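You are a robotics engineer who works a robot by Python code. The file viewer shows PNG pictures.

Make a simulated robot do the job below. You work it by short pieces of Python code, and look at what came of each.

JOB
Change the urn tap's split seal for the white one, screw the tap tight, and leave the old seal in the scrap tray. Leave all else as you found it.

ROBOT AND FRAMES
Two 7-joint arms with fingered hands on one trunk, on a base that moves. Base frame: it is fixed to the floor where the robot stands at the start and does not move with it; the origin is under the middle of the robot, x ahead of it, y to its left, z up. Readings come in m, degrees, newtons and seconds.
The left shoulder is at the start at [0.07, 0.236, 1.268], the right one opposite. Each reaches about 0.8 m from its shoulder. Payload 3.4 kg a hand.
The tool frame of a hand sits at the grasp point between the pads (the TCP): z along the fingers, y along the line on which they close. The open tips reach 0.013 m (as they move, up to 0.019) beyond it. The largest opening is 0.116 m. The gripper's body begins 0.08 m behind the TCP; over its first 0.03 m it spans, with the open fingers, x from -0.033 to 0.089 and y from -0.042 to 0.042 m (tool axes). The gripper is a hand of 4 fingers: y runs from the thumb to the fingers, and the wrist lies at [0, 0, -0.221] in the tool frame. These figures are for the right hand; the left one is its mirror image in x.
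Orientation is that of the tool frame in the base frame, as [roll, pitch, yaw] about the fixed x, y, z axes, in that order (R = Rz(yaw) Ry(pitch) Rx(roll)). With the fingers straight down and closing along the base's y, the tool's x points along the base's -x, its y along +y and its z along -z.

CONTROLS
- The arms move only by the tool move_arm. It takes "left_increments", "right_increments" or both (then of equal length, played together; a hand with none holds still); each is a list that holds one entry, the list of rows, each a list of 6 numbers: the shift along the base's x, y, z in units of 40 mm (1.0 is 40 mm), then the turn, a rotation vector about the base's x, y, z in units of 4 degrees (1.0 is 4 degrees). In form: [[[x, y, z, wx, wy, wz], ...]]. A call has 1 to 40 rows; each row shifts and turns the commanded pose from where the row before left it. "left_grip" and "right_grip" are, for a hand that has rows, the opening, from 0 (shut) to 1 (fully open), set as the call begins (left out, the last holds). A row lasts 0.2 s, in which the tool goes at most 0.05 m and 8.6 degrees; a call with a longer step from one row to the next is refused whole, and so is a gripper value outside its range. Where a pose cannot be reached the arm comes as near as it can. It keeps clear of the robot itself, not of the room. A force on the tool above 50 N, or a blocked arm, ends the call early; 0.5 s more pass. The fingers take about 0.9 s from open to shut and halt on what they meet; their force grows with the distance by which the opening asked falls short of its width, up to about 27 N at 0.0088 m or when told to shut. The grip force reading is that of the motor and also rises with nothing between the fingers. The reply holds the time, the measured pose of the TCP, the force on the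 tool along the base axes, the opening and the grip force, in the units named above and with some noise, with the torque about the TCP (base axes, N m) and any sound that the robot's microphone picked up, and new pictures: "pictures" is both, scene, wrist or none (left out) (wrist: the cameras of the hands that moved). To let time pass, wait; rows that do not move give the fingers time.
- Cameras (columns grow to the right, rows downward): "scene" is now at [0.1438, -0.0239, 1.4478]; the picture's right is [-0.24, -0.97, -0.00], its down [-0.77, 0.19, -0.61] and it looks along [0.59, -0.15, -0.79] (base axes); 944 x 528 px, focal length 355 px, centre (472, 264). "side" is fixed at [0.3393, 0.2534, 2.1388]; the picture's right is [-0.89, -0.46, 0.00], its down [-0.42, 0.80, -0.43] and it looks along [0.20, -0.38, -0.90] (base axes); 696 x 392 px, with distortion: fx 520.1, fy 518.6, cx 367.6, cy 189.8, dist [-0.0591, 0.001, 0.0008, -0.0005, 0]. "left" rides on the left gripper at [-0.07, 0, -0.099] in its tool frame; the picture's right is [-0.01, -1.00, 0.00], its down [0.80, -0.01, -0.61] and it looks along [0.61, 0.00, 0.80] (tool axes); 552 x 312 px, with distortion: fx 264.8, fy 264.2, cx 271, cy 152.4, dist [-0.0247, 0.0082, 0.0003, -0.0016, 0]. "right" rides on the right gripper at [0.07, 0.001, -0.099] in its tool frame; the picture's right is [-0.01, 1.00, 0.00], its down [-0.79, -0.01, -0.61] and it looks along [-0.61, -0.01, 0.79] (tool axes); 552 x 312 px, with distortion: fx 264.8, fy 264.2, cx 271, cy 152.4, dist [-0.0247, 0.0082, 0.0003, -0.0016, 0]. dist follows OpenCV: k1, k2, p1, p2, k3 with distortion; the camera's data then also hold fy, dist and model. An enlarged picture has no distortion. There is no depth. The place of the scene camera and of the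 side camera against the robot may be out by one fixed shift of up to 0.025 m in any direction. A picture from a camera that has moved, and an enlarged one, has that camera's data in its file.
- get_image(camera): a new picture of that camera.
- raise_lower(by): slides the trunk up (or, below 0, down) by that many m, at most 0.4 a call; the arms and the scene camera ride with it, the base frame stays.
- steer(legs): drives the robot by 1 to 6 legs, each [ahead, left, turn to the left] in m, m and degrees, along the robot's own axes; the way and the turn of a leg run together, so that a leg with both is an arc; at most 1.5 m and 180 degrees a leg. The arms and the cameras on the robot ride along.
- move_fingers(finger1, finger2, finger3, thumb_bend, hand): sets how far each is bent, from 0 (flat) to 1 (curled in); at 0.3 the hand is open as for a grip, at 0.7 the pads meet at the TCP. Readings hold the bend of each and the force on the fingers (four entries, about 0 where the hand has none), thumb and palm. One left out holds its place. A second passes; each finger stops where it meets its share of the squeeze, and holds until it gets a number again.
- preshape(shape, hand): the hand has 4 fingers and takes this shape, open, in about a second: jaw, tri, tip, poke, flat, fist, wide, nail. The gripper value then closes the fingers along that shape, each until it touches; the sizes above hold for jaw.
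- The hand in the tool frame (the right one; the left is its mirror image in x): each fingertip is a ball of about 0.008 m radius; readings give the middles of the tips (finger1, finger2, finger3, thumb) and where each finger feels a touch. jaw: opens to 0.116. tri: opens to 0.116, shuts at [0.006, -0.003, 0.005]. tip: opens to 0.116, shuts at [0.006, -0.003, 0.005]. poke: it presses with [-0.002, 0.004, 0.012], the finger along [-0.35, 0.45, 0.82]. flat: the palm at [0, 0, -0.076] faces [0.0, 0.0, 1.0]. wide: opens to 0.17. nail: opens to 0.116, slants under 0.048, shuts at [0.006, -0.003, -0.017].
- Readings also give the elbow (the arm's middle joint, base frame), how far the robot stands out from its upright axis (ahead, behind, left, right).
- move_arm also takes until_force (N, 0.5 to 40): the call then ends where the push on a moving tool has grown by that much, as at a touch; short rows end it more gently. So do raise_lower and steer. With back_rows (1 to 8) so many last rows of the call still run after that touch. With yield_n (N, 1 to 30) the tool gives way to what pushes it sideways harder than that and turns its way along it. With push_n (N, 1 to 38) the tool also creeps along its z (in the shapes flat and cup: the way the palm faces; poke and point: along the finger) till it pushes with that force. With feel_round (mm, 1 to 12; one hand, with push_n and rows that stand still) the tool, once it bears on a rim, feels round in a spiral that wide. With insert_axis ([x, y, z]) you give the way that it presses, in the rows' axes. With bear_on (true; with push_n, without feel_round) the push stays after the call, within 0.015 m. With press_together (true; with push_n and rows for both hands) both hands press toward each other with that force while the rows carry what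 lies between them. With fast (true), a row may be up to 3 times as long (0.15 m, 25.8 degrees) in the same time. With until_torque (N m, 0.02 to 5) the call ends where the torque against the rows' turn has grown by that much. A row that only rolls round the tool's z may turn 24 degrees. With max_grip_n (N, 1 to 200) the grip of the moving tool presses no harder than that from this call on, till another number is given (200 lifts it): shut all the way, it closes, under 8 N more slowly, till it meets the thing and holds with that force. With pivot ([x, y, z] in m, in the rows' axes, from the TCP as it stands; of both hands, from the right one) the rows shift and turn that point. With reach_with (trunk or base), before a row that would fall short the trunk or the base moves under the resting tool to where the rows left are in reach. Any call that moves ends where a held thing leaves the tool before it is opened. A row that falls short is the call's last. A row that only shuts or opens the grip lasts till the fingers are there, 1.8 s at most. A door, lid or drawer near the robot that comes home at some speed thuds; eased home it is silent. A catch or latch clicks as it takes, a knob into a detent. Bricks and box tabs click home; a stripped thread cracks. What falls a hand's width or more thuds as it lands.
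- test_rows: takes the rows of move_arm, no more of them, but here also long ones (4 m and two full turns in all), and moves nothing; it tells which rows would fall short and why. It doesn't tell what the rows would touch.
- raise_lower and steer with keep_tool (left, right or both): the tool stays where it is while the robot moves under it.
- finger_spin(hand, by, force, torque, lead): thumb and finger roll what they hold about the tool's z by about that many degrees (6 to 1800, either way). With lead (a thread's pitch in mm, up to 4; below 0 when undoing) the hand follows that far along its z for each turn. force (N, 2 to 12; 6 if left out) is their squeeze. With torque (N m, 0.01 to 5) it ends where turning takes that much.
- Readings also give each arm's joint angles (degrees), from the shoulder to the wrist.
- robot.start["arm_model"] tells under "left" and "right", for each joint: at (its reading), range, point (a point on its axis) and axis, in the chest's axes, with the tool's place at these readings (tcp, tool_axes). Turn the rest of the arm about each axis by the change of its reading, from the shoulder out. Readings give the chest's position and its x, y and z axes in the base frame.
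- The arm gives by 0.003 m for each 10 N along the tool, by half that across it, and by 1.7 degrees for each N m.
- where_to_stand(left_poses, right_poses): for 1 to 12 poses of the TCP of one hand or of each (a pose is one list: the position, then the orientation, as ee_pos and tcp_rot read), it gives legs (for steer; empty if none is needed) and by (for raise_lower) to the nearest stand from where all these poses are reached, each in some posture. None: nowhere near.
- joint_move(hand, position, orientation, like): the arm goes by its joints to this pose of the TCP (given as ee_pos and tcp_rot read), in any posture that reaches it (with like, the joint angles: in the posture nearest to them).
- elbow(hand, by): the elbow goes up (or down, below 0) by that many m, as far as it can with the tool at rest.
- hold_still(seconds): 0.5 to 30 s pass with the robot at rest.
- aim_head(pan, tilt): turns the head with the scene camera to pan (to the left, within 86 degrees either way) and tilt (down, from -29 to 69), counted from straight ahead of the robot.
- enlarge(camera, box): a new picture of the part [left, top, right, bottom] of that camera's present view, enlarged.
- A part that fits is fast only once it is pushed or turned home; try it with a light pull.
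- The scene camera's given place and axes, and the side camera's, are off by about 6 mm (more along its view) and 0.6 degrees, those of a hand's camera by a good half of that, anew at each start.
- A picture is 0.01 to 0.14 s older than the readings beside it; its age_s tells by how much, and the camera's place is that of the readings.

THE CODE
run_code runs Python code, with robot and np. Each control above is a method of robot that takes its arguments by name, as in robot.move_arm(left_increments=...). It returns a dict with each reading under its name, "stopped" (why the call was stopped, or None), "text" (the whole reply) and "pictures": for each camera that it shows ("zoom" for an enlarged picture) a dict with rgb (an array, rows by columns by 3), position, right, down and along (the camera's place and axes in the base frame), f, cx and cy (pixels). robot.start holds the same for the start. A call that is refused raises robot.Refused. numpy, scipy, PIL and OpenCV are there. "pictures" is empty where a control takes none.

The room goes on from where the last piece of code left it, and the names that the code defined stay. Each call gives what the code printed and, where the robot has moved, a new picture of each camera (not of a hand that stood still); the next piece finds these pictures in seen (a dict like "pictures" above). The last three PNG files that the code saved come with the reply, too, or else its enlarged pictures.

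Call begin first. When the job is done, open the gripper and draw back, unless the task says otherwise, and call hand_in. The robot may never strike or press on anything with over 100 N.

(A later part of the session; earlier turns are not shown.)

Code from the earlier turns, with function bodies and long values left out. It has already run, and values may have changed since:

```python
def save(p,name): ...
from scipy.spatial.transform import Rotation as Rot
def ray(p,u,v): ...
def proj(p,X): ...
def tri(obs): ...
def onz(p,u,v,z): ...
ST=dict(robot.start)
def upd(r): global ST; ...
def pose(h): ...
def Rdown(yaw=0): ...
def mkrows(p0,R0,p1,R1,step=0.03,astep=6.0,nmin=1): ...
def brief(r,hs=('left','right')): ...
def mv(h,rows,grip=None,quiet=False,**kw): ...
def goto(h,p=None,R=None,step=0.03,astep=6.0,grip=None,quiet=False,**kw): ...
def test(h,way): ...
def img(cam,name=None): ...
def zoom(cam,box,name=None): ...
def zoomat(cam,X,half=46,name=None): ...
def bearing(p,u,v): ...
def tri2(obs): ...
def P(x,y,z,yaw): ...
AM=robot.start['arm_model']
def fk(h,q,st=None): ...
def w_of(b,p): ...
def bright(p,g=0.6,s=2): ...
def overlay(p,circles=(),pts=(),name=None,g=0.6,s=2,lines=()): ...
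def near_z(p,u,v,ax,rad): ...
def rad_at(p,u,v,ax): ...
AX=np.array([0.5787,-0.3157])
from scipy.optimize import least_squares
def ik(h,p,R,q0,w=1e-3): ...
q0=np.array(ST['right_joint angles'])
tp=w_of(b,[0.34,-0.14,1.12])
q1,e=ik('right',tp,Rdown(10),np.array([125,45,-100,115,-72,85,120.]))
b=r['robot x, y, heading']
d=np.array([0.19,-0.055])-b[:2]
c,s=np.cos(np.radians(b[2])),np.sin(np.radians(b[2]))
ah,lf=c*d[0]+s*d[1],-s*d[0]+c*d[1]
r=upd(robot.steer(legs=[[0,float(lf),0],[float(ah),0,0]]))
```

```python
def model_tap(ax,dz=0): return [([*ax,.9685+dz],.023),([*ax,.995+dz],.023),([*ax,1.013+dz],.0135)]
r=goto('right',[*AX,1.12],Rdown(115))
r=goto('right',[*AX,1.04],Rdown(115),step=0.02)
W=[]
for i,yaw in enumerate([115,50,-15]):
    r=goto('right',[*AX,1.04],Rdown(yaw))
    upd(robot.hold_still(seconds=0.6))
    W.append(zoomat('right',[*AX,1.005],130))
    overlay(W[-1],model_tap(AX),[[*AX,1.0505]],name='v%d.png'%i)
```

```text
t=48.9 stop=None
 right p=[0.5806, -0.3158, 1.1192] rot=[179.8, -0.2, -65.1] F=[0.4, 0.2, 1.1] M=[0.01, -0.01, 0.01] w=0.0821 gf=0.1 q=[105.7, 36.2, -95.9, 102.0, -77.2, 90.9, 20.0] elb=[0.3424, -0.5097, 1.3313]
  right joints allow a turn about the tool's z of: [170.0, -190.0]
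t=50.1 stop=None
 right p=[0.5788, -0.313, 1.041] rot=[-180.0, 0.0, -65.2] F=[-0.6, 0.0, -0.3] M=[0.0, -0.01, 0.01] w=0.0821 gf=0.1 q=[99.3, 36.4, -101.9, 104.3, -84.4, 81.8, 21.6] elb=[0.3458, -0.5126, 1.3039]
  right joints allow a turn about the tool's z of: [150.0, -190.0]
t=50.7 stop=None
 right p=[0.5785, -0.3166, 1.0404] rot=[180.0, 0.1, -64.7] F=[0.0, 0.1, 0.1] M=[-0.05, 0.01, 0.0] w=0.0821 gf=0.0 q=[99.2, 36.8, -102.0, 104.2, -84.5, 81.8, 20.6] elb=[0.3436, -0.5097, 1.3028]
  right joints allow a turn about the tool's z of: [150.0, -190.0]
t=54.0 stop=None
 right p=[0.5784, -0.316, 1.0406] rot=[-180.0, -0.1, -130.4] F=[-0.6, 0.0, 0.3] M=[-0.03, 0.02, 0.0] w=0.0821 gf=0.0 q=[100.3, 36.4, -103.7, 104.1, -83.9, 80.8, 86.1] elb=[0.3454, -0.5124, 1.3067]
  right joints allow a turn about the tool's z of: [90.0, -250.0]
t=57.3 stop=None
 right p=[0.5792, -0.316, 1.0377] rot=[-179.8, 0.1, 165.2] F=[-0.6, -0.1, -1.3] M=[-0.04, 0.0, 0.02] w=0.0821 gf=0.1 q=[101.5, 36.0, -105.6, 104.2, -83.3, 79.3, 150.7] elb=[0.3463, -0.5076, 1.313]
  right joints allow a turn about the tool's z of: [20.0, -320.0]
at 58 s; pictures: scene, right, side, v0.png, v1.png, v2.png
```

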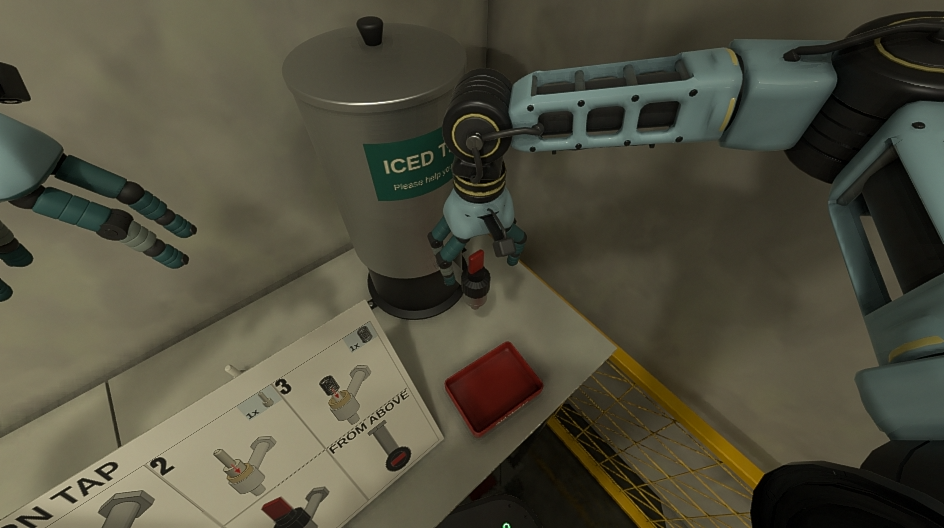

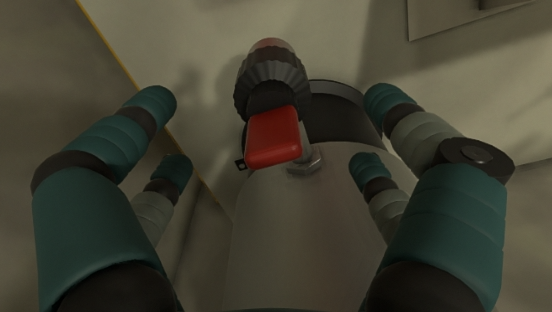

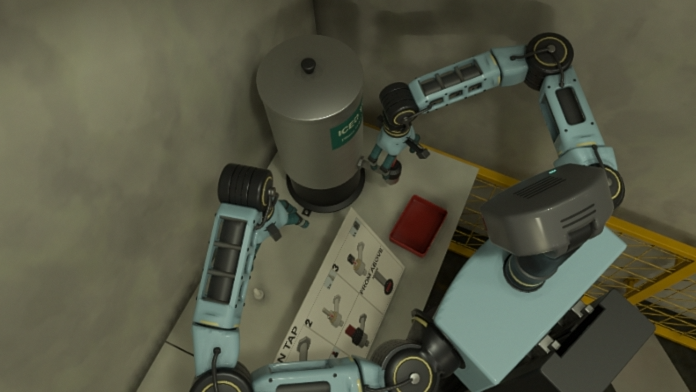

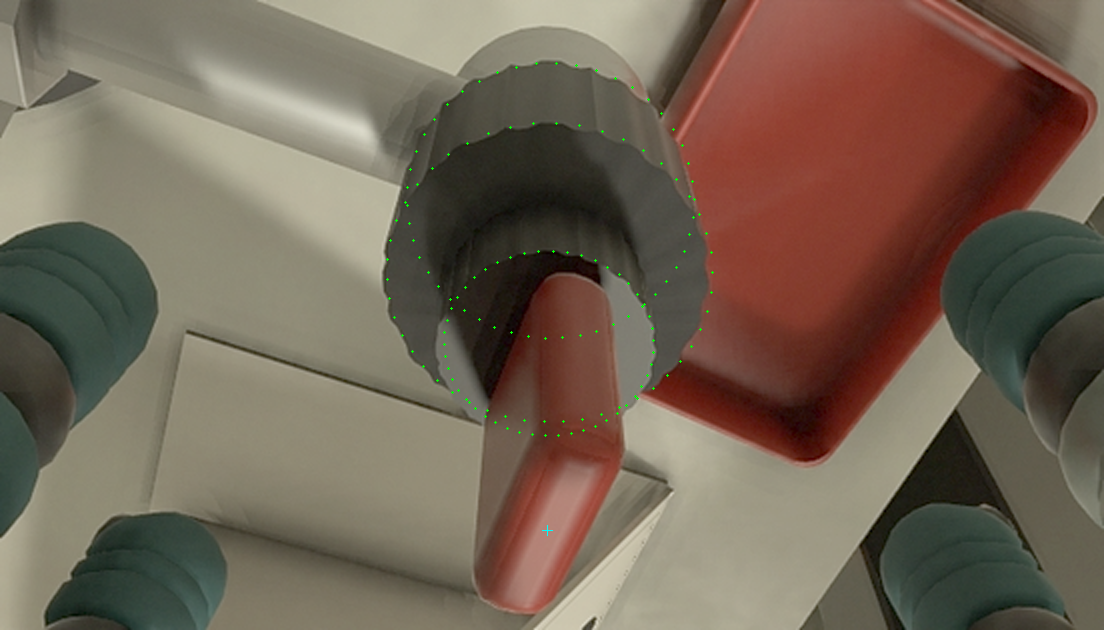

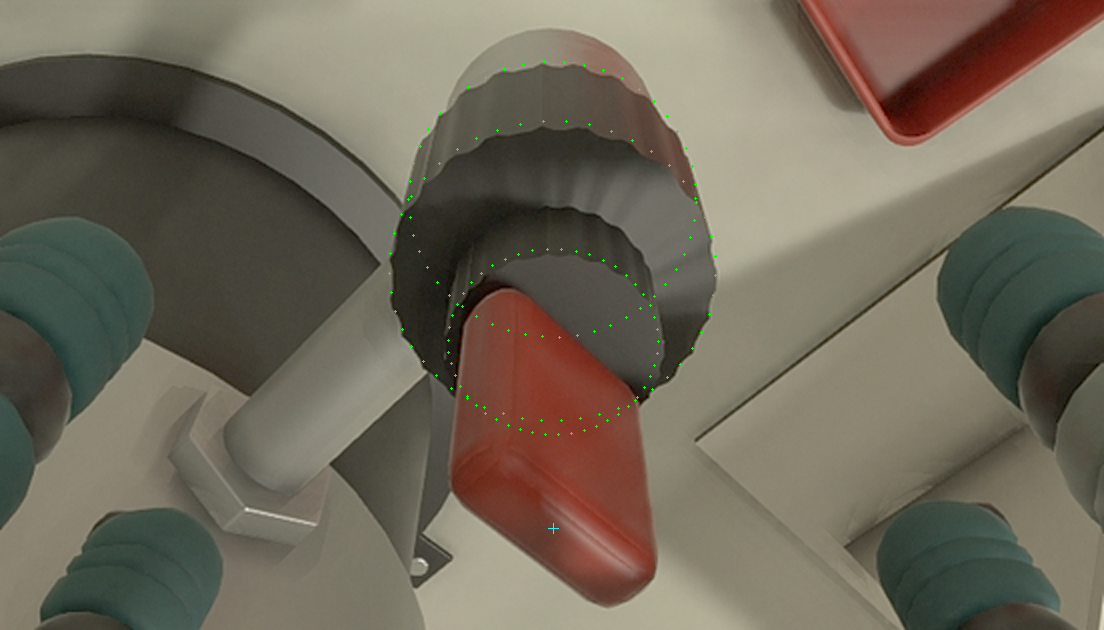

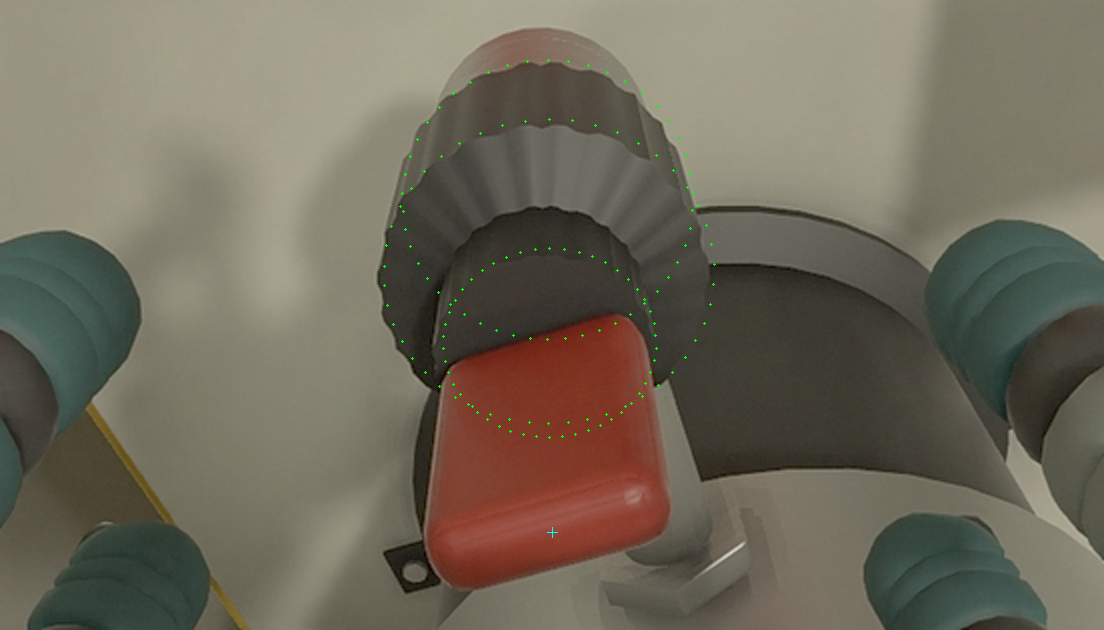

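```python
def meanpose(h,n=4,pr=False):
    ps=[];Rs=[];Fs=[];Ms=[]
    for i in range(n):
        r=upd(robot.hold_still(seconds=0.5));p,R=pose(h);ps.append(p);Rs.append(R.as_quat());Fs.append(r[h+'_ft_force']);Ms.append(r[h+'_moment'])
    ps=np.array(ps);R=Rot.from_quat(Rs).mean()
    if pr: print('mean',ps.mean(0),'sd',ps.std(0),'rot',R.as_euler('xyz',degrees=True),'F',np.mean(Fs,0),'M',np.mean(Ms,0))
    return ps.mean(0),R
def fine(h,p,R,n=3,step=0.01,**kw):
    p0,R0=meanpose(h,n)
    return mv(h,mkrows(p0,R0,np.array(p,float),R,step,6.0),**kw)
def rel(h,d=(0,0,0),w=(0,0,0),n=1,**kw):
    row=[float(x) for x in np.r_[np.array(d,float)/0.04/n,np.array(w,float)/4/n]]
    return mv(h,[row]*n,**kw)
def yaw_of(h):
    return (ST[h+'_tcp_rot'][2]-180+180)%360-180
meanpose('right',6,True)
r=fine('right',[*AX,0.988],Rdown(-15),until_force=4)
meanpose('right',4,True)
overlay(zoomat('right',[*AX,0.995],200),model_tap(AX),[[*AX,1.0505]],name='v0.png');
zoomat('scene',[*AX,1.01],70,'v1.png');
```

```text
mean [ 0.5792 -0.3161  1.0382] sd [0. 0. 0.] rot [-179.9    0.2  165.3] F [ 0.0833 -0.2    -0.2   ] M [-0.01    0.0033  0.0083]
t=65.0 stop=None
 right p=[0.5781, -0.3154, 0.9897] rot=[-179.8, 0.2, 164.9] F=[-1.0, 0.0, 0.2] M=[0.0, -0.02, -0.02] w=0.0821 gf=0.0 q=[99.3, 34.6, -110.4, 103.5, -86.2, 73.6, 151.9] elb=[0.3525, -0.5067, 1.2955]
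  right joints allow a turn about the tool's z of: [20.0, -320.0]
mean [ 0.5781 -0.3153  0.9896] sd [0. 0. 0.] rot [-179.8    0.2  164.9] F [ 0.075 -0.025  0.075] M [-0.0075  0.005   0.0075]
at 67 s; pictures: scene, right, side, v0.png, v1.png
```

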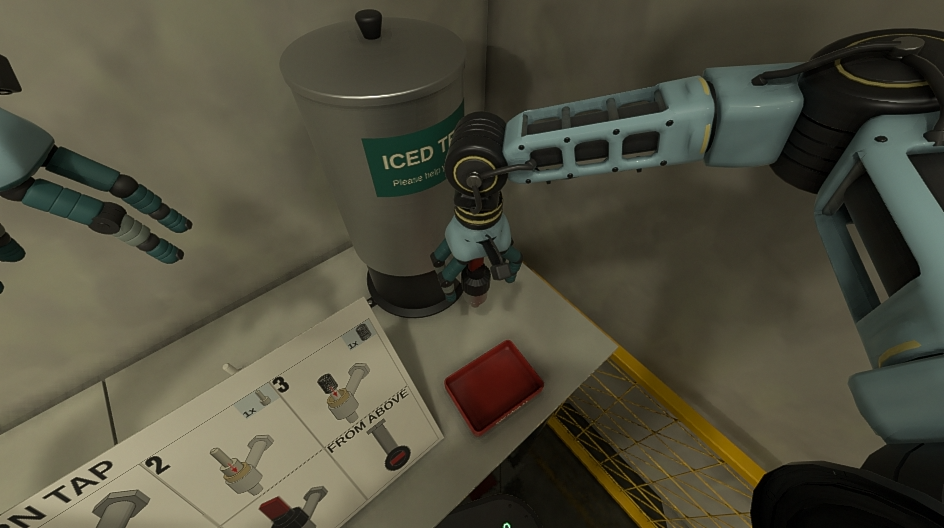

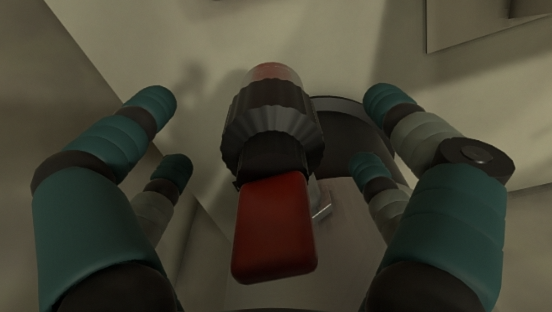

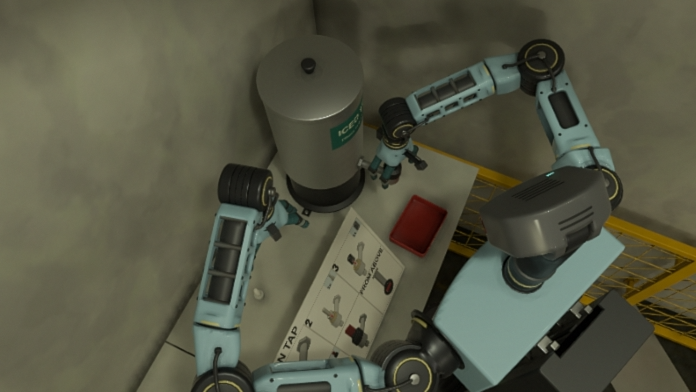

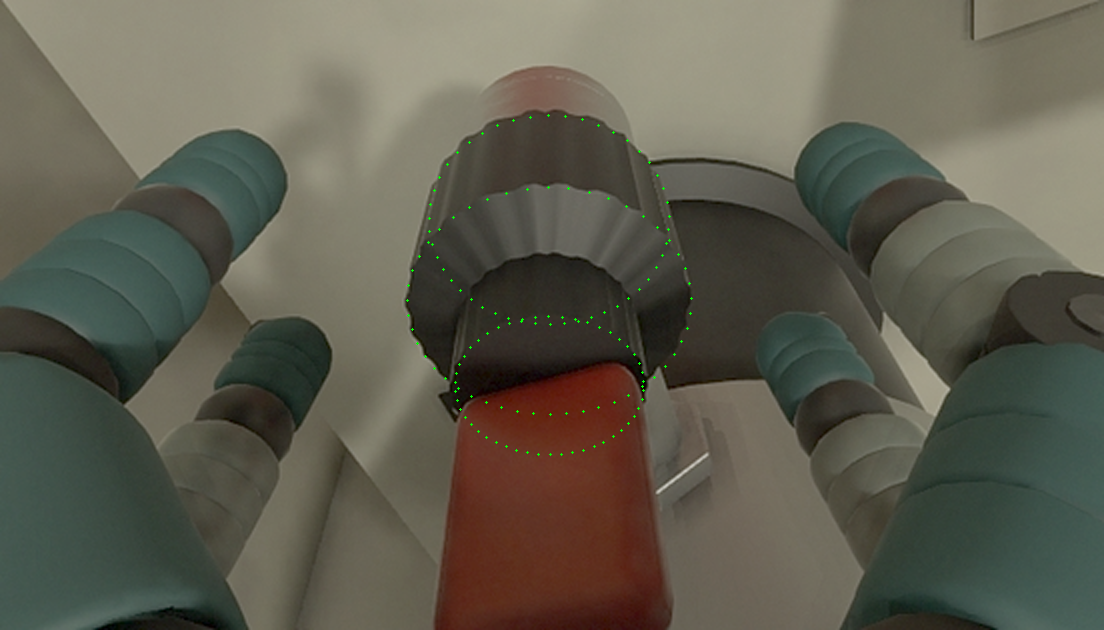

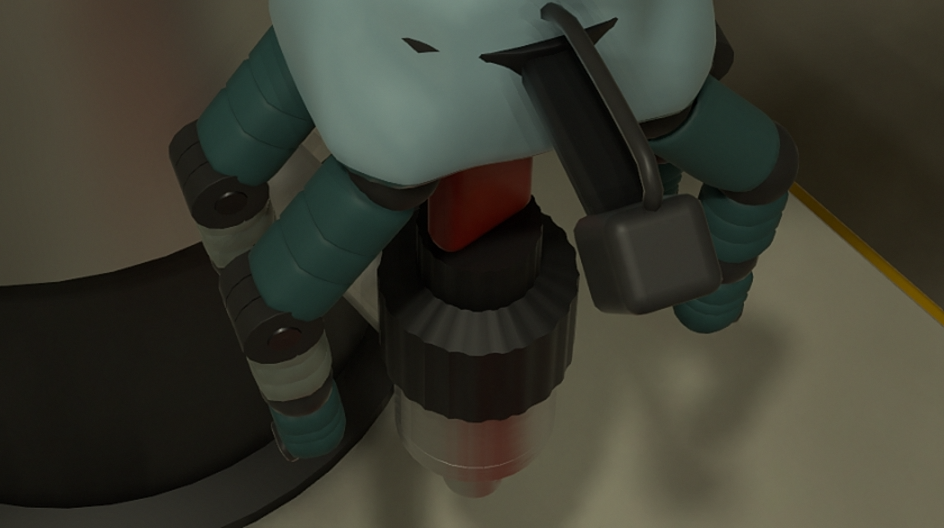

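```python
r=fine('right',[*AX,0.987],Rdown(-15),n=1)
r=rel('right',n=1,grip=0.0,max_grip_n=10)
meanpose('right',2,True)
print(ST['right_fingertips'],ST['right_finger forces'],ST['right_bend'])
print(ST['text'])
```

```text
t=68.2 stop=None
 right p=[0.5787, -0.3174, 0.9859] rot=[180.0, -0.5, 164.8] F=[-0.3, -0.4, 0.8] M=[-0.01, 0.02, 0.02] w=0.0821 gf=0.1 q=[98.8, 34.4, -110.4, 102.6, -85.8, 73.6, 151.1] elb=[0.356, -0.5047, 1.2932]
  right joints allow a turn about the tool's z of: [20.0, -320.0]
t=71.0 stop=None
 right p=[0.5777, -0.3161, 0.9858] rot=[-179.9, -0.5, 164.8] F=[-1.1, 0.6, -0.2] M=[-0.01, 0.01, -0.01] w=0.0262 gf=6.8 q=[98.7, 34.4, -110.5, 102.7, -85.9, 73.5, 151.2] elb=[0.3536, -0.5066, 1.2956]
  right joints allow a turn about the tool's z of: [20.0, -320.0]
mean [ 0.5777 -0.316   0.9858] sd [0. 0. 0.] rot [180.   -0.4 164.8] F [-0.2   0.6   0.45] M [ 0.005 -0.015 -0.04 ]
[[0.019, 0.0222, 0.0047], [-0.0192, 0.0237, 0.0048], [-0.0193, -0.02, 0.0041], [0.0192, -0.0206, 0.0039]] [7.0, 6.9, 6.0, 0.0, 6.6, 0.0] [0.6, 0.59, 0.62, 0.62]
t: 72.0
left_ee_pos: [0.6704, 0.0342, 1.2022]
left_tcp_rot: [-179.8, 0.1, 159.6]
left_ft_force: [-0.4, 0.4, -0.3]
left_mean force: [-0.52, -0.19, -0.37]
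left_moment: [0.03, -0.01, 0.0]
left_grip_width: 0.1161
left_grip_force: 0.1
left_shape: jaw
left_bend: [0.3, 0.3, 0.3, 0.3]
left_finger forces: [0.0, 0.1, 0.1, 0.0, 0.1, 0.0]
left_fingertips: [[-0.0189, 0.0654, 0.0051], [0.0197, 0.066, 0.0051], [0.0188, -0.0668, 0.0048], [-0.0192, -0.0661, 0.0048]]
left_joint angles: [110.3, 60.3, -84.7, 109.8, -72.2, 107.4, -37.3]
left_elbow: [0.5566, 0.3032, 1.3241]
right_ee_pos: [0.5777, -0.316, 0.9858]
right_tcp_rot: [180.0, -0.4, 164.8]
right_ft_force: [-0.4, 1.1, 0.3]
right_mean force: [-0.3, 0.47, 0.13]
right_moment: [0.0, -0.02, -0.01]
right_grip_width: 0.0263
right_grip_force: 6.2
right_shape: jaw
right_bend: [0.6, 0.59, 0.62, 0.62]
right_finger forces: [7.0, 6.9, 6.0, 0.0, 6.6, 0.0]
right_fingertips: [[0.019, 0.0222, 0.0047], [-0.0192, 0.0237, 0.0048], [-0.0193, -0.02, 0.0041], [0.0192, -0.0206, 0.0039]]
right_touch: [[0.0153, 0.018, 0.0052], [-0.0151, 0.0189, 0.0055], [-0.0159, -0.0155, 0.0038], [0.0147, -0.0152, 0.0037]]
right_joint angles: [98.7, 34.4, -110.5, 102.7, -85.9, 73.5, 151.2]
right_elbow: [0.3536, -0.5066, 1.2956]
trunk travel left (down, up): [-0.773, 0.167]
robot x, y, heading: [0.196, -0.0534, -20.2]
stands out: [0.514, 0.263, 0.527, 0.438]
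chest position: [0.1958, -0.0538, 1.2671]
chest axes: [[0.9375, -0.3479, -0.0029], [0.3479, 0.9375, -0.0006], [0.0029, -0.0005, 1.0]]
head pan, tilt: [-15.1, 52.0]
at 72 s; pictures: scene, right, side
```

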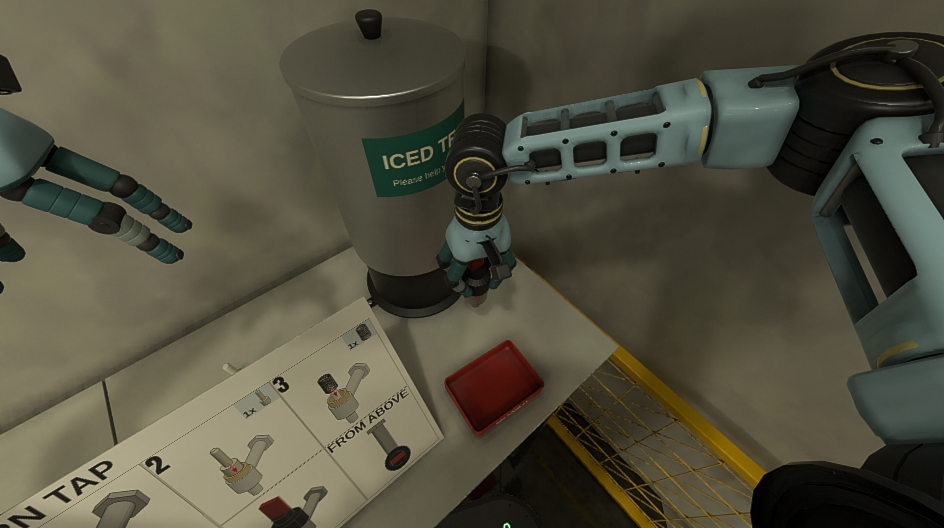

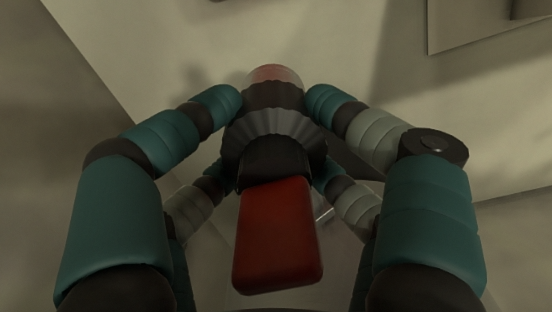

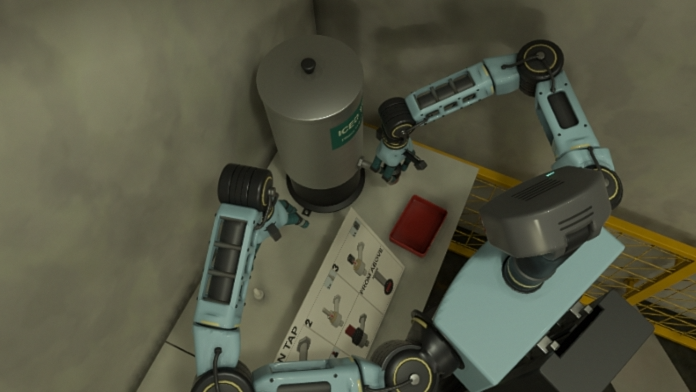

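```python
def tipc(h):
    p,R=pose(h);t=np.array(ST[h+'_fingertips']);return p+R.apply(t.mean(0))
def line(h='right',tag=''):
    r=ST;print(tag,'p',r[h+'_ee_pos'],'rp',r[h+'_tcp_rot'][:2],'yaw %.1f'%yaw_of(h),'F',r.get(h+'_mean force',r[h+'_ft_force']),'M',r[h+'_moment'],'w',r[h+'_grip_width'],'ff',r[h+'_finger forces'],'stop',r['stopped'],[l for l in r['text'].split('\n') if 'sound' in l or 'heard' in l or 'microph' in l])
r=rel('right',n=2,grip=0.0,max_grip_n=200,quiet=True);line()
print(tipc('right'))
for i in range(5):
    r=rel('right',w=(0,0,4),n=2,quiet=True,until_torque=1.5);line()
    if r['stopped']:break
```

```text
p [0.5781, -0.3157, 0.9853] rp [179.9, -0.3] yaw -15.3 F [0.18, 1.33, 0.05] M [0.06, -0.09, -0.16] w 0.0251 ff [28.3, 27.5, 24.2, 0.0, 22.4, 0.0] stop None []
[ 0.5785 -0.314   0.9816]
 p [0.5782, -0.3157, 0.9853] rp [179.7, -0.3] yaw -11.8 F [-1.3, 2.2, -1.0] M [0.03, -0.08, -0.33] w 0.0252 ff [27.5, 29.1, 23.9, 0.1, 24.1, 0.0] stop None []
 p [0.5786, -0.3171, 0.9845] rp [179.6, -0.3] yaw -7.8 F [-1.5, 2.4, 0.8] M [0.01, -0.02, -0.33] w 0.0252 ff [27.6, 29.2, 24.3, 0.0, 25.0, 0.0] stop None []
 p [0.5786, -0.317, 0.9845] rp [179.5, -0.3] yaw -3.7 F [-0.3, 1.0, -1.0] M [0.0, -0.09, -0.27] w 0.0255 ff [27.3, 29.8, 25.5, 0.1, 26.0, 0.0] stop None []
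 p [0.5786, -0.3171, 0.9845] rp [179.6, -0.3] yaw 0.7 F [0.3, 0.8, 0.4] M [-0.01, -0.03, -0.2] w 0.0251 ff [28.4, 29.6, 26.7, 0.0, 26.2, 0.0] stop None []
 p [0.5787, -0.3171, 0.9845] rp [179.7, -0.2] yaw 5.0 F [-0.2, 1.9, -0.3] M [0.0, -0.02, -0.17] w 0.0251 ff [29.9, 29.4, 26.8, 0.1, 25.8, 0.0] stop None []
at 78 s; pictures: scene, right, side
```

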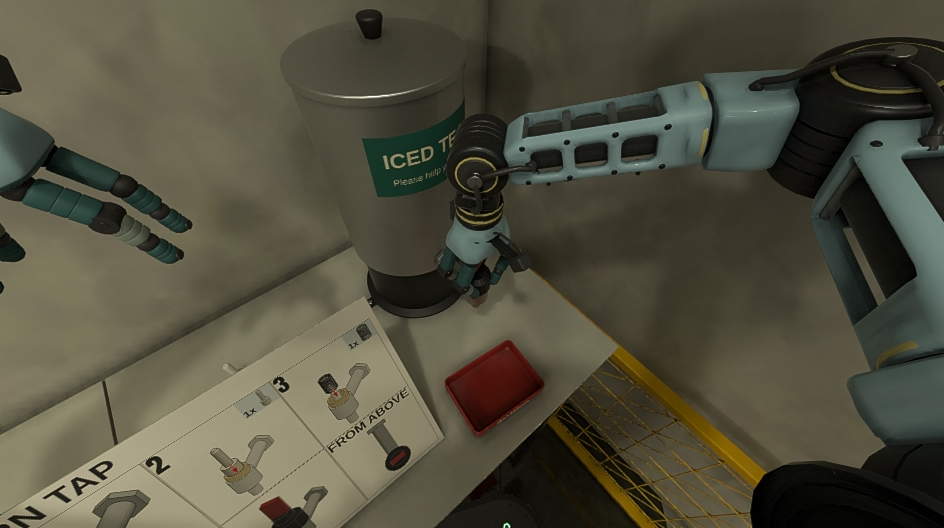

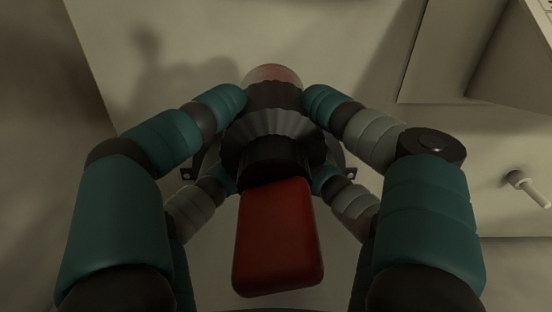

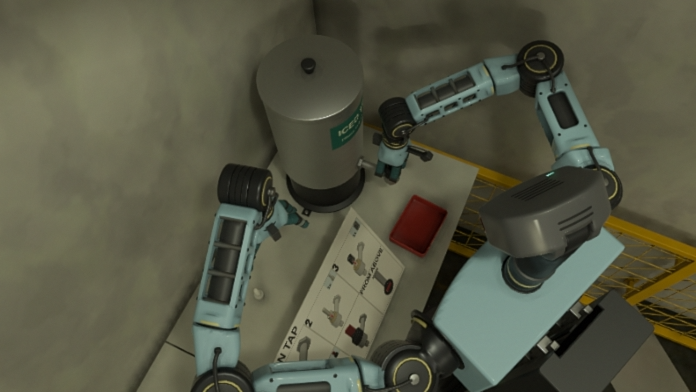

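```python
for i in range(6):
    r=rel('right',d=(0,0,0.003*20/360),w=(0,0,20),n=4,quiet=True,until_torque=1.0)
    upd(robot.hold_still(seconds=0.5));line();print('   tipc',tipc('right'))
    if r['stopped']:break
zoomat('scene',[*AX,0.96],70,'v1.png');
```

```text
p [0.5789, -0.3171, 0.9845] rp [179.7, -0.4] yaw 24.8 F [0.76, 0.42, 0.96] M [0.04, 0.01, -0.04] w 0.0253 ff [30.5, 28.7, 31.4, 0.0, 29.3, 0.0] stop None []
   tipc [ 0.5782 -0.3164  0.9807]
 p [0.5795, -0.3158, 0.9849] rp [179.9, -0.4] yaw 45.1 F [2.33, 2.2, 1.09] M [0.02, -0.04, -0.01] w 0.0253 ff [30.5, 28.8, 31.5, 0.0, 26.4, 0.0] stop None []
   tipc [ 0.5786 -0.3149  0.9811]
 p [0.5796, -0.3156, 0.985] rp [180.0, -0.2] yaw 65.1 F [1.52, 2.15, 1.19] M [-0.05, -0.02, -0.03] w 0.0255 ff [30.9, 29.2, 32.1, 0.1, 27.4, 0.0] stop None []
   tipc [ 0.5784 -0.3152  0.9814]
 p [0.5797, -0.3154, 0.9851] rp [180.0, -0.2] yaw 85.2 F [2.2, 1.12, 0.66] M [-0.01, -0.05, -0.07] w 0.0255 ff [31.2, 29.3, 33.6, 0.0, 30.6, 0.0] stop None []
   tipc [ 0.5784 -0.3155  0.9815]
 p [0.578, -0.315, 0.9857] rp [180.0, -0.3] yaw 105.0 F [2.55, 1.82, 0.15] M [0.03, -0.04, 0.0] w 0.0255 ff [31.0, 28.8, 33.6, 0.0, 30.9, 0.0] stop None []
   tipc [ 0.5768 -0.3155  0.9821]
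 p [0.578, -0.3148, 0.9858] rp [179.9, -0.2] yaw 125.0 F [2.0, 4.49, 0.75] M [0.03, -0.06, -0.03] w 0.0255 ff [30.7, 29.4, 35.2, 0.0, 31.1, 0.0] stop None []
   tipc [ 0.5771 -0.3157  0.9822]
at 89 s; pictures: scene, right, side, v1.png
```

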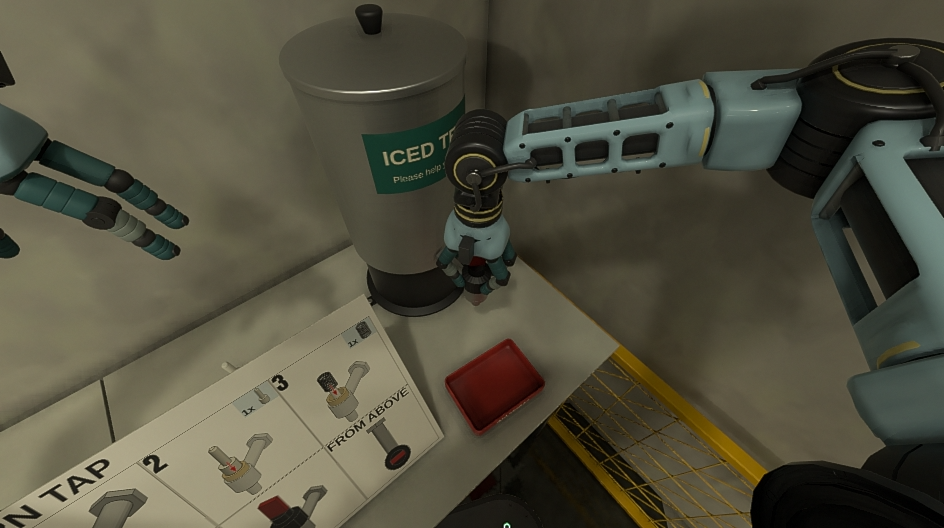

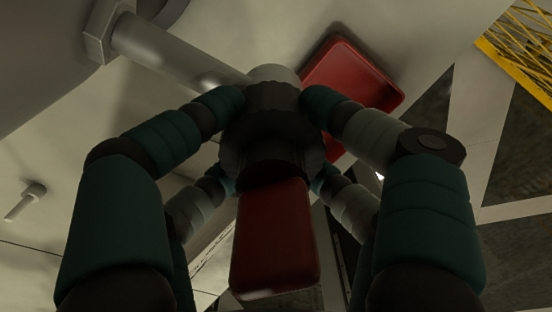

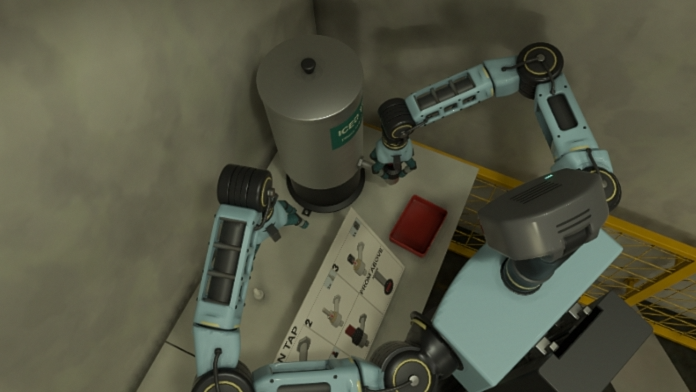

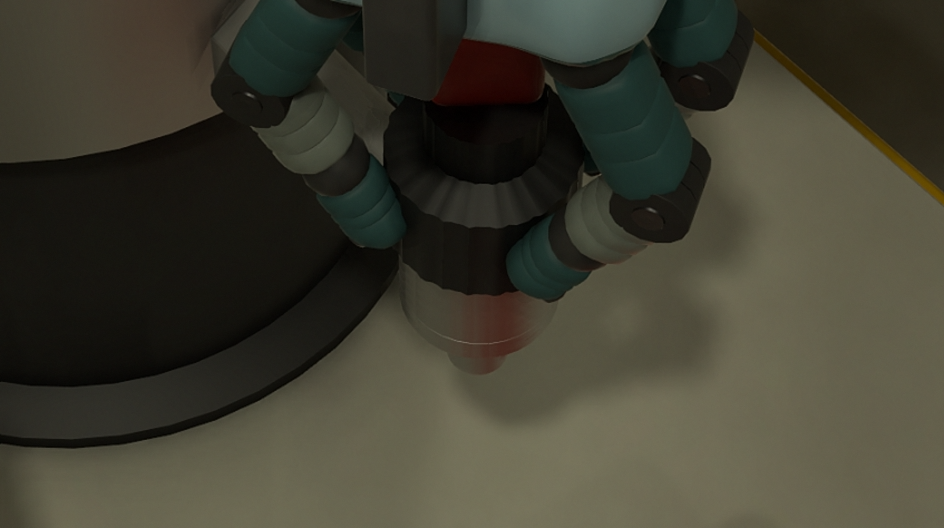

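```python
TURN=140
def pulltest(dz=0.002):
    r=rel('right',d=(0,0,dz),n=4,quiet=True,until_force=5);upd(robot.hold_still(seconds=0.6));line(tag='pull')
    return ST['right_mean force'][2]
fz=pulltest()
```

```text
pull p [0.578, -0.3147, 0.9858] rp [179.8, -0.2] yaw 125.0 F [2.46, 1.88, -0.2] M [0.01, 0.01, -0.05] w 0.0255 ff [31.7, 28.8, 34.2, 0.1, 31.4, 0.1] stop None []
at 92 s; pictures: scene, side
```

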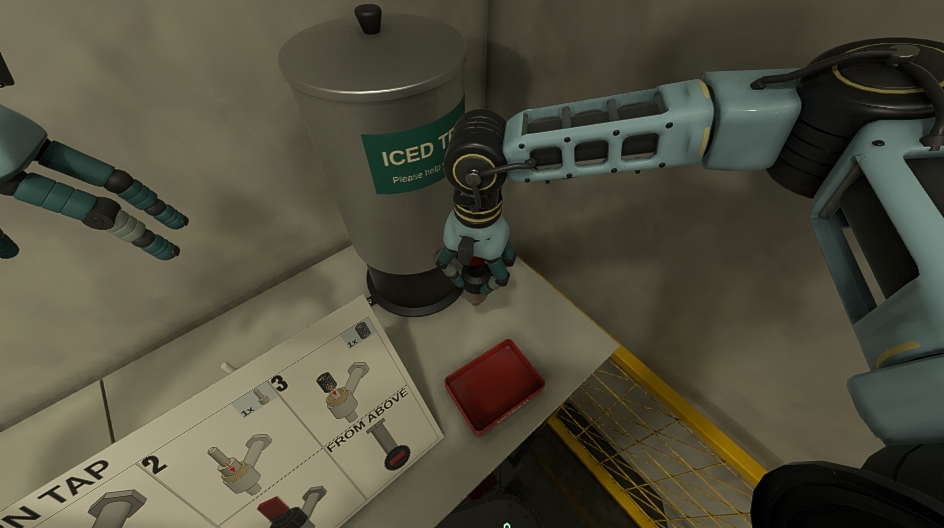

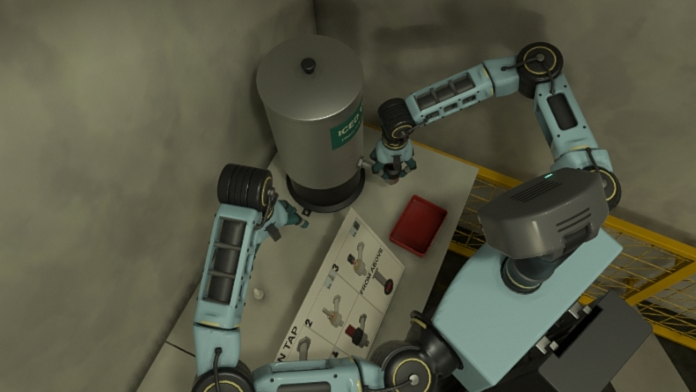

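```python
fz=pulltest(0.003)
if fz>-3: fz=pulltest(0.002)
```

```text
pull p [0.578, -0.3147, 0.986] rp [179.8, -0.2] yaw 125.0 F [2.51, 2.51, -4.38] M [-0.01, -0.09, -0.03] w 0.0255 ff [31.2, 28.6, 34.2, 0.0, 31.4, 0.0] stop None []
at 94 s; pictures: scene, side
```

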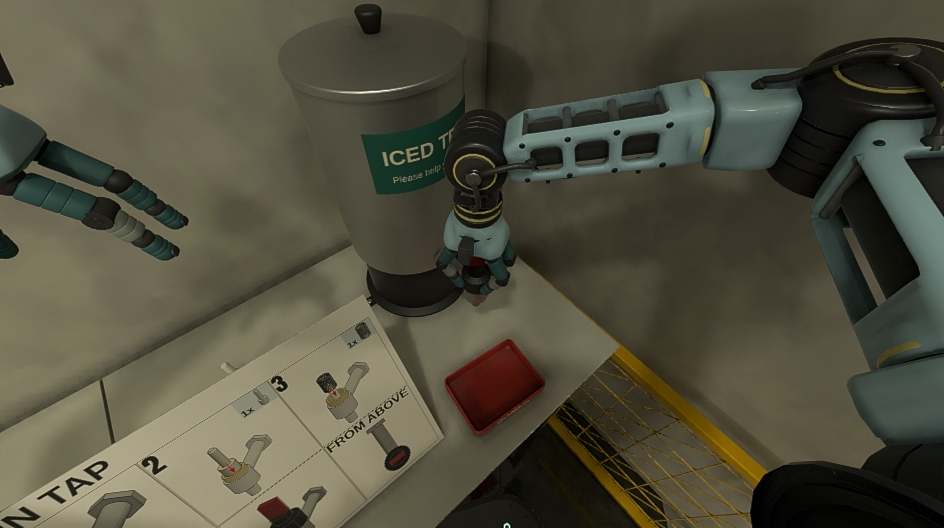

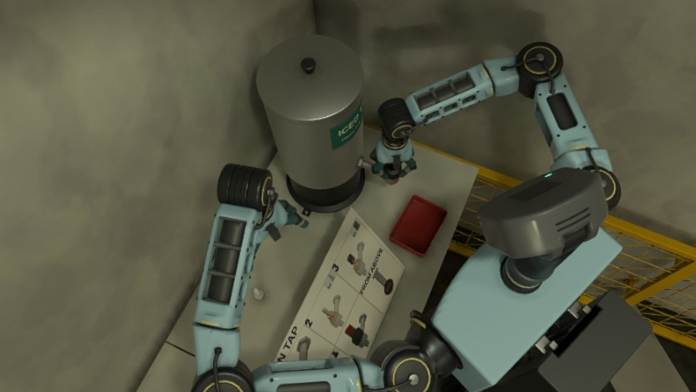

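```python
rel('right',d=(0,0,-0.004),n=2,quiet=True);line()
rel('right',n=1,grip=0.55,quiet=True);line()
r=goto('right',[*AX,0.987],Rdown(-15),astep=8,quiet=True);line()
r=fine('right',[*AX,0.987],Rdown(-15),n=1,quiet=True);line()
r=rel('right',n=1,grip=0.0,max_grip_n=15,quiet=True);upd(robot.hold_still(seconds=0.6));line();print(tipc('right'))
```

```text
p [0.578, -0.3147, 0.9858] rp [179.9, -0.2] yaw 124.9 F [2.8, 0.7, 0.9] M [0.02, -0.02, -0.04] w 0.0255 ff [32.1, 29.2, 34.6, 0.0, 31.6, 0.0] stop None []
 p [0.5784, -0.3162, 0.9848] rp [179.8, -0.2] yaw 124.9 F [1.24, 0.52, 0.65] M [-0.01, -0.01, 0.01] w 0.0642 ff [0.1, 0.0, 0.0, 0.1, 0.1, 0.0] stop None []
 p [0.5792, -0.3163, 0.9859] rp [-179.8, -0.2] yaw -14.7 F [-0.7, -0.5, -0.6] M [0.0, -0.03, 0.01] w 0.0634 ff [0.0, 0.0, 0.0, 0.0, 0.0, 0.1] stop None []
 p [0.5783, -0.3148, 0.987] rp [179.9, -0.2] yaw -15.1 F [0.4, -0.4, -1.3] M [0.03, 0.05, 0.01] w 0.0634 ff [0.0, 0.0, 0.0, 0.1, 0.0, 0.0] stop None []
 p [0.5783, -0.3146, 0.9865] rp [179.9, 0.2] yaw -15.0 F [0.51, 0.65, 0.1] M [0.02, 0.0, 0.05] w 0.0296 ff [9.6, 8.3, 8.3, 0.1, 8.2, 0.0] stop None []
[ 0.5784 -0.3144  0.9827]
at 103 s; pictures: scene, right, side
```

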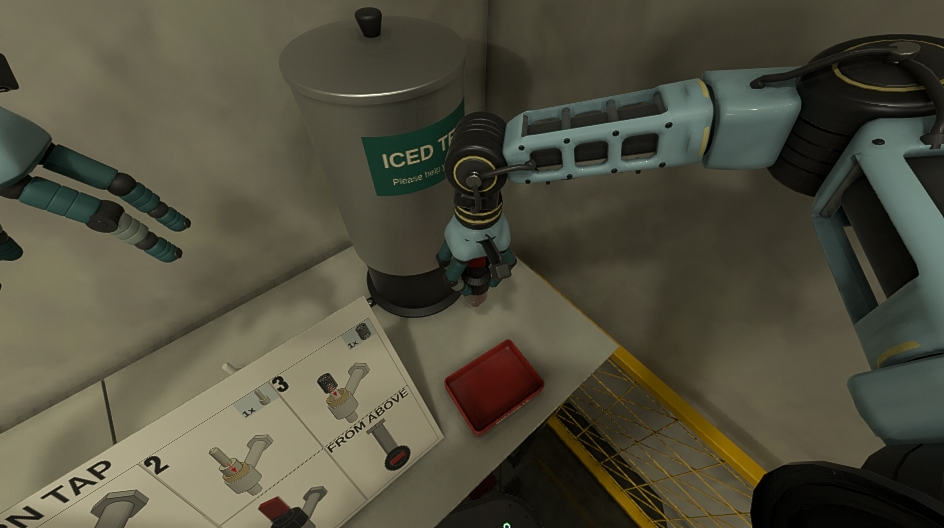

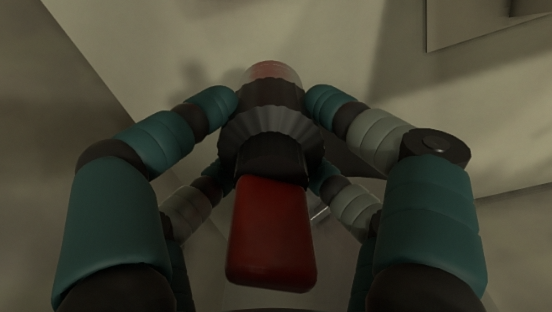

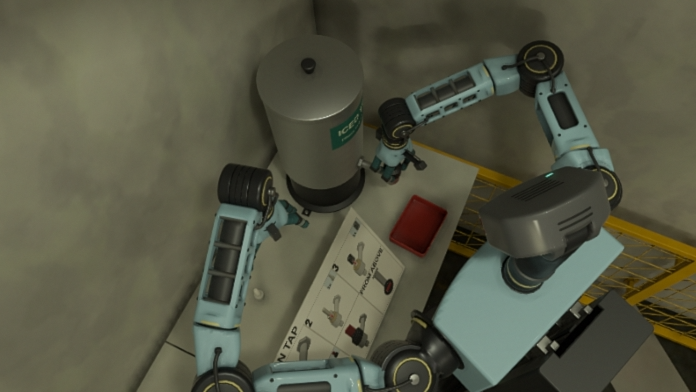

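```python
def unscrew_stroke(pre=0.003):
    global TURN
    rel('right',d=(0,0,pre),n=3,quiet=True);upd(robot.hold_still(seconds=0.5));line(tag='pre')
    z0=ST['right_ee_pos'][2]
    for i in range(7):
        r=rel('right',d=(0,0,0.003*20/360),w=(0,0,20),n=3,quiet=True,until_torque=0.8);t=r['text']
        TURN+=20
        ex=[l for l in t.split('\n') if not l.startswith(('left_','right_','t:','trunk travel','robot x','stands out','chest ','head pan','right joints'))]
        upd(robot.hold_still(seconds=0.5));line(tag='%d %s'%(TURN,ex))
        if r['stopped']:break
unscrew_stroke()
```

```text
pre p [0.5783, -0.3145, 0.9869] rp [179.8, 0.2] yaw -15.0 F [3.27, -0.54, -7.11] M [0.05, -0.02, 0.07] w 0.0287 ff [12.8, 13.0, 11.3, 0.1, 12.3, 0.0] stop None []
160 [] p [0.579, -0.3146, 0.9874] rp [179.9, 0.0] yaw 4.9 F [4.25, 2.58, -10.13] M [0.0, -0.1, -0.02] w 0.0285 ff [12.9, 14.3, 11.0, 0.0, 12.6, 0.0] stop None []
180 [] p [0.5788, -0.3142, 0.9873] rp [-179.9, -0.1] yaw 24.6 F [3.86, 1.17, -7.93] M [0.04, -0.03, -0.05] w 0.0286 ff [12.4, 14.7, 12.2, 0.0, 14.4, 0.0] stop None []
200 [] p [0.5792, -0.3149, 0.9863] rp [179.9, -0.1] yaw 44.8 F [3.65, 1.45, -8.23] M [0.0, -0.07, -0.05] w 0.0289 ff [12.2, 14.3, 12.4, 0.0, 14.8, 0.0] stop None []
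220 [] p [0.579, -0.3148, 0.9865] rp [179.9, -0.2] yaw 64.7 F [1.73, 2.94, -7.62] M [-0.03, -0.02, -0.07] w 0.0278 ff [12.5, 14.3, 12.3, 0.0, 14.3, 0.1] stop None []
240 [] p [0.5789, -0.3149, 0.9867] rp [179.6, 0.3] yaw 84.9 F [-0.22, 3.08, -8.49] M [-0.01, -0.03, -0.03] w 0.0279 ff [12.8, 15.6, 14.1, 0.1, 17.2, 0.0] stop None []
260 [] p [0.5787, -0.3141, 0.9875] rp [179.8, 0.1] yaw 104.9 F [0.54, 4.31, -10.77] M [0.0, -0.05, -0.03] w 0.0279 ff [12.3, 14.5, 14.4, 0.0, 16.9, 0.1] stop None []
280 [] p [0.5786, -0.3141, 0.9877] rp [179.8, 0.1] yaw 124.9 F [-2.17, 3.05, -11.44] M [0.03, 0.02, -0.01] w 0.0279 ff [12.8, 14.5, 14.3, 0.1, 16.4, 0.1] stop None []
at 117 s; pictures: scene, right, side
```

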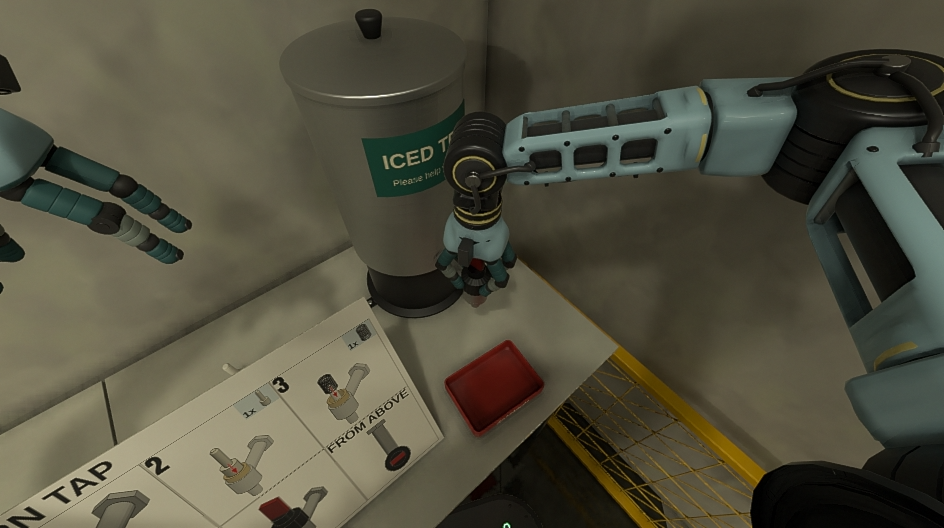

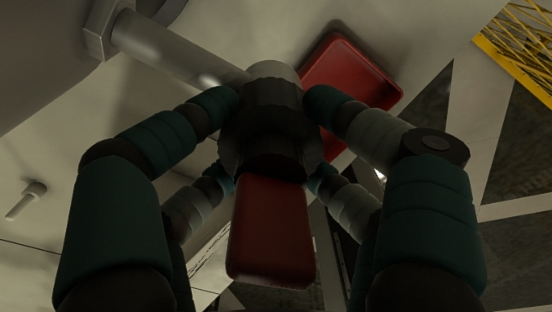

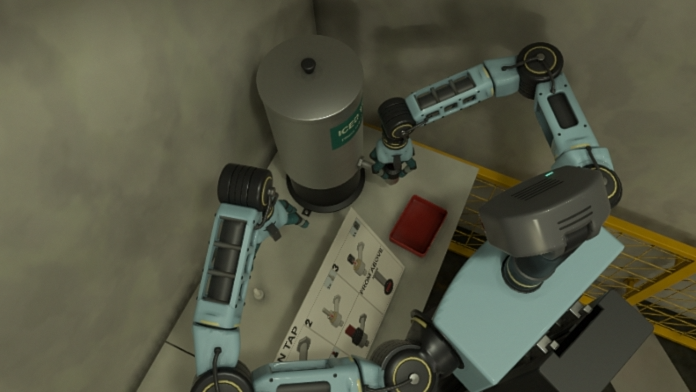

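```python
def relax(tol=1.5,it=5):
    for i in range(it):
        upd(robot.hold_still(seconds=0.5));F=np.array(ST['right_mean force'])
        if abs(F[2])<tol:break
        rel('right',d=(0,0,float(np.clip(F[2]*0.0003,-0.003,0.003))),n=1,quiet=True)
    line(tag='relaxed')
def regrip(z,yaw=-15,g=15):
    rel('right',n=1,grip=0.55,quiet=True)
    goto('right',[*AX,z],Rdown(yaw),astep=8,quiet=True)
    fine('right',[*AX,z],Rdown(yaw),n=1,quiet=True)
    rel('right',n=1,grip=0.0,max_grip_n=g,quiet=True);upd(robot.hold_still(seconds=0.6));line(tag='grip');print(tipc('right'))
relax()
regrip(0.988)
unscrew_stroke(0.0012)
```

```text
relaxed p [0.5785, -0.3142, 0.9872] rp [179.9, 0.0] yaw 124.9 F [-1.48, 3.18, 0.2] M [0.0, -0.02, -0.02] w 0.028 ff [12.9, 15.7, 15.1, 0.0, 17.6, 0.0] stop None []
grip p [0.5799, -0.315, 0.9865] rp [-179.8, -0.1] yaw -15.0 F [-0.02, -0.07, -0.53] M [0.01, -0.03, 0.01] w 0.0276 ff [10.8, 9.6, 9.0, 0.0, 9.9, 0.0] stop None []
[ 0.58   -0.315   0.9827]
pre p [0.58, -0.3151, 0.9868] rp [-179.7, -0.2] yaw -14.9 F [-1.86, 2.26, -2.75] M [0.04, -0.04, 0.06] w 0.0271 ff [14.5, 12.4, 10.6, 0.0, 12.0, 0.1] stop None []
300 [] p [0.5785, -0.3148, 0.9873] rp [-179.7, 0.0] yaw 5.1 F [-2.48, 2.17, -4.86] M [0.06, -0.01, -0.04] w 0.0264 ff [14.2, 13.2, 9.8, 0.1, 12.3, 0.0] stop None []
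320 [] p [0.5786, -0.315, 0.9875] rp [-180.0, -0.3] yaw 25.1 F [-3.53, 3.44, -5.26] M [0.11, 0.04, -0.04] w 0.0263 ff [14.3, 15.3, 10.7, 0.1, 12.2, 0.1] stop None []
340 [] p [0.5782, -0.315, 0.9884] rp [-180.0, 0.0] yaw 45.1 F [-1.77, 2.78, -9.18] M [0.01, 0.02, -0.04] w 0.0262 ff [14.5, 14.6, 12.0, 0.0, 11.9, 0.0] stop None []
360 [] p [0.578, -0.3148, 0.9884] rp [-179.8, 0.1] yaw 64.9 F [-1.48, 1.74, -7.13] M [-0.03, 0.04, -0.03] w 0.0262 ff [14.4, 14.9, 13.1, 0.0, 12.9, 0.0] stop None []
380 [] p [0.5781, -0.315, 0.9887] rp [179.8, 0.2] yaw 85.1 F [-2.9, 0.63, -8.27] M [-0.01, 0.01, -0.05] w 0.0263 ff [14.5, 15.2, 14.1, 0.0, 15.3, 0.0] stop None []
400 [] p [0.5781, -0.315, 0.9887] rp [-180.0, 0.2] yaw 104.9 F [-3.71, 3.61, -6.25] M [-0.05, -0.01, -0.06] w 0.0262 ff [13.9, 16.1, 15.4, 0.0, 14.1, 0.1] stop None []
420 [] p [0.578, -0.315, 0.9889] rp [179.8, 0.2] yaw 124.9 F [-4.08, 2.92, -6.61] M [-0.02, 0.0, -0.04] w 0.0258 ff [13.7, 15.9, 15.8, 0.0, 14.2, 0.0] stop None []
at 143 s; pictures: scene, side
```

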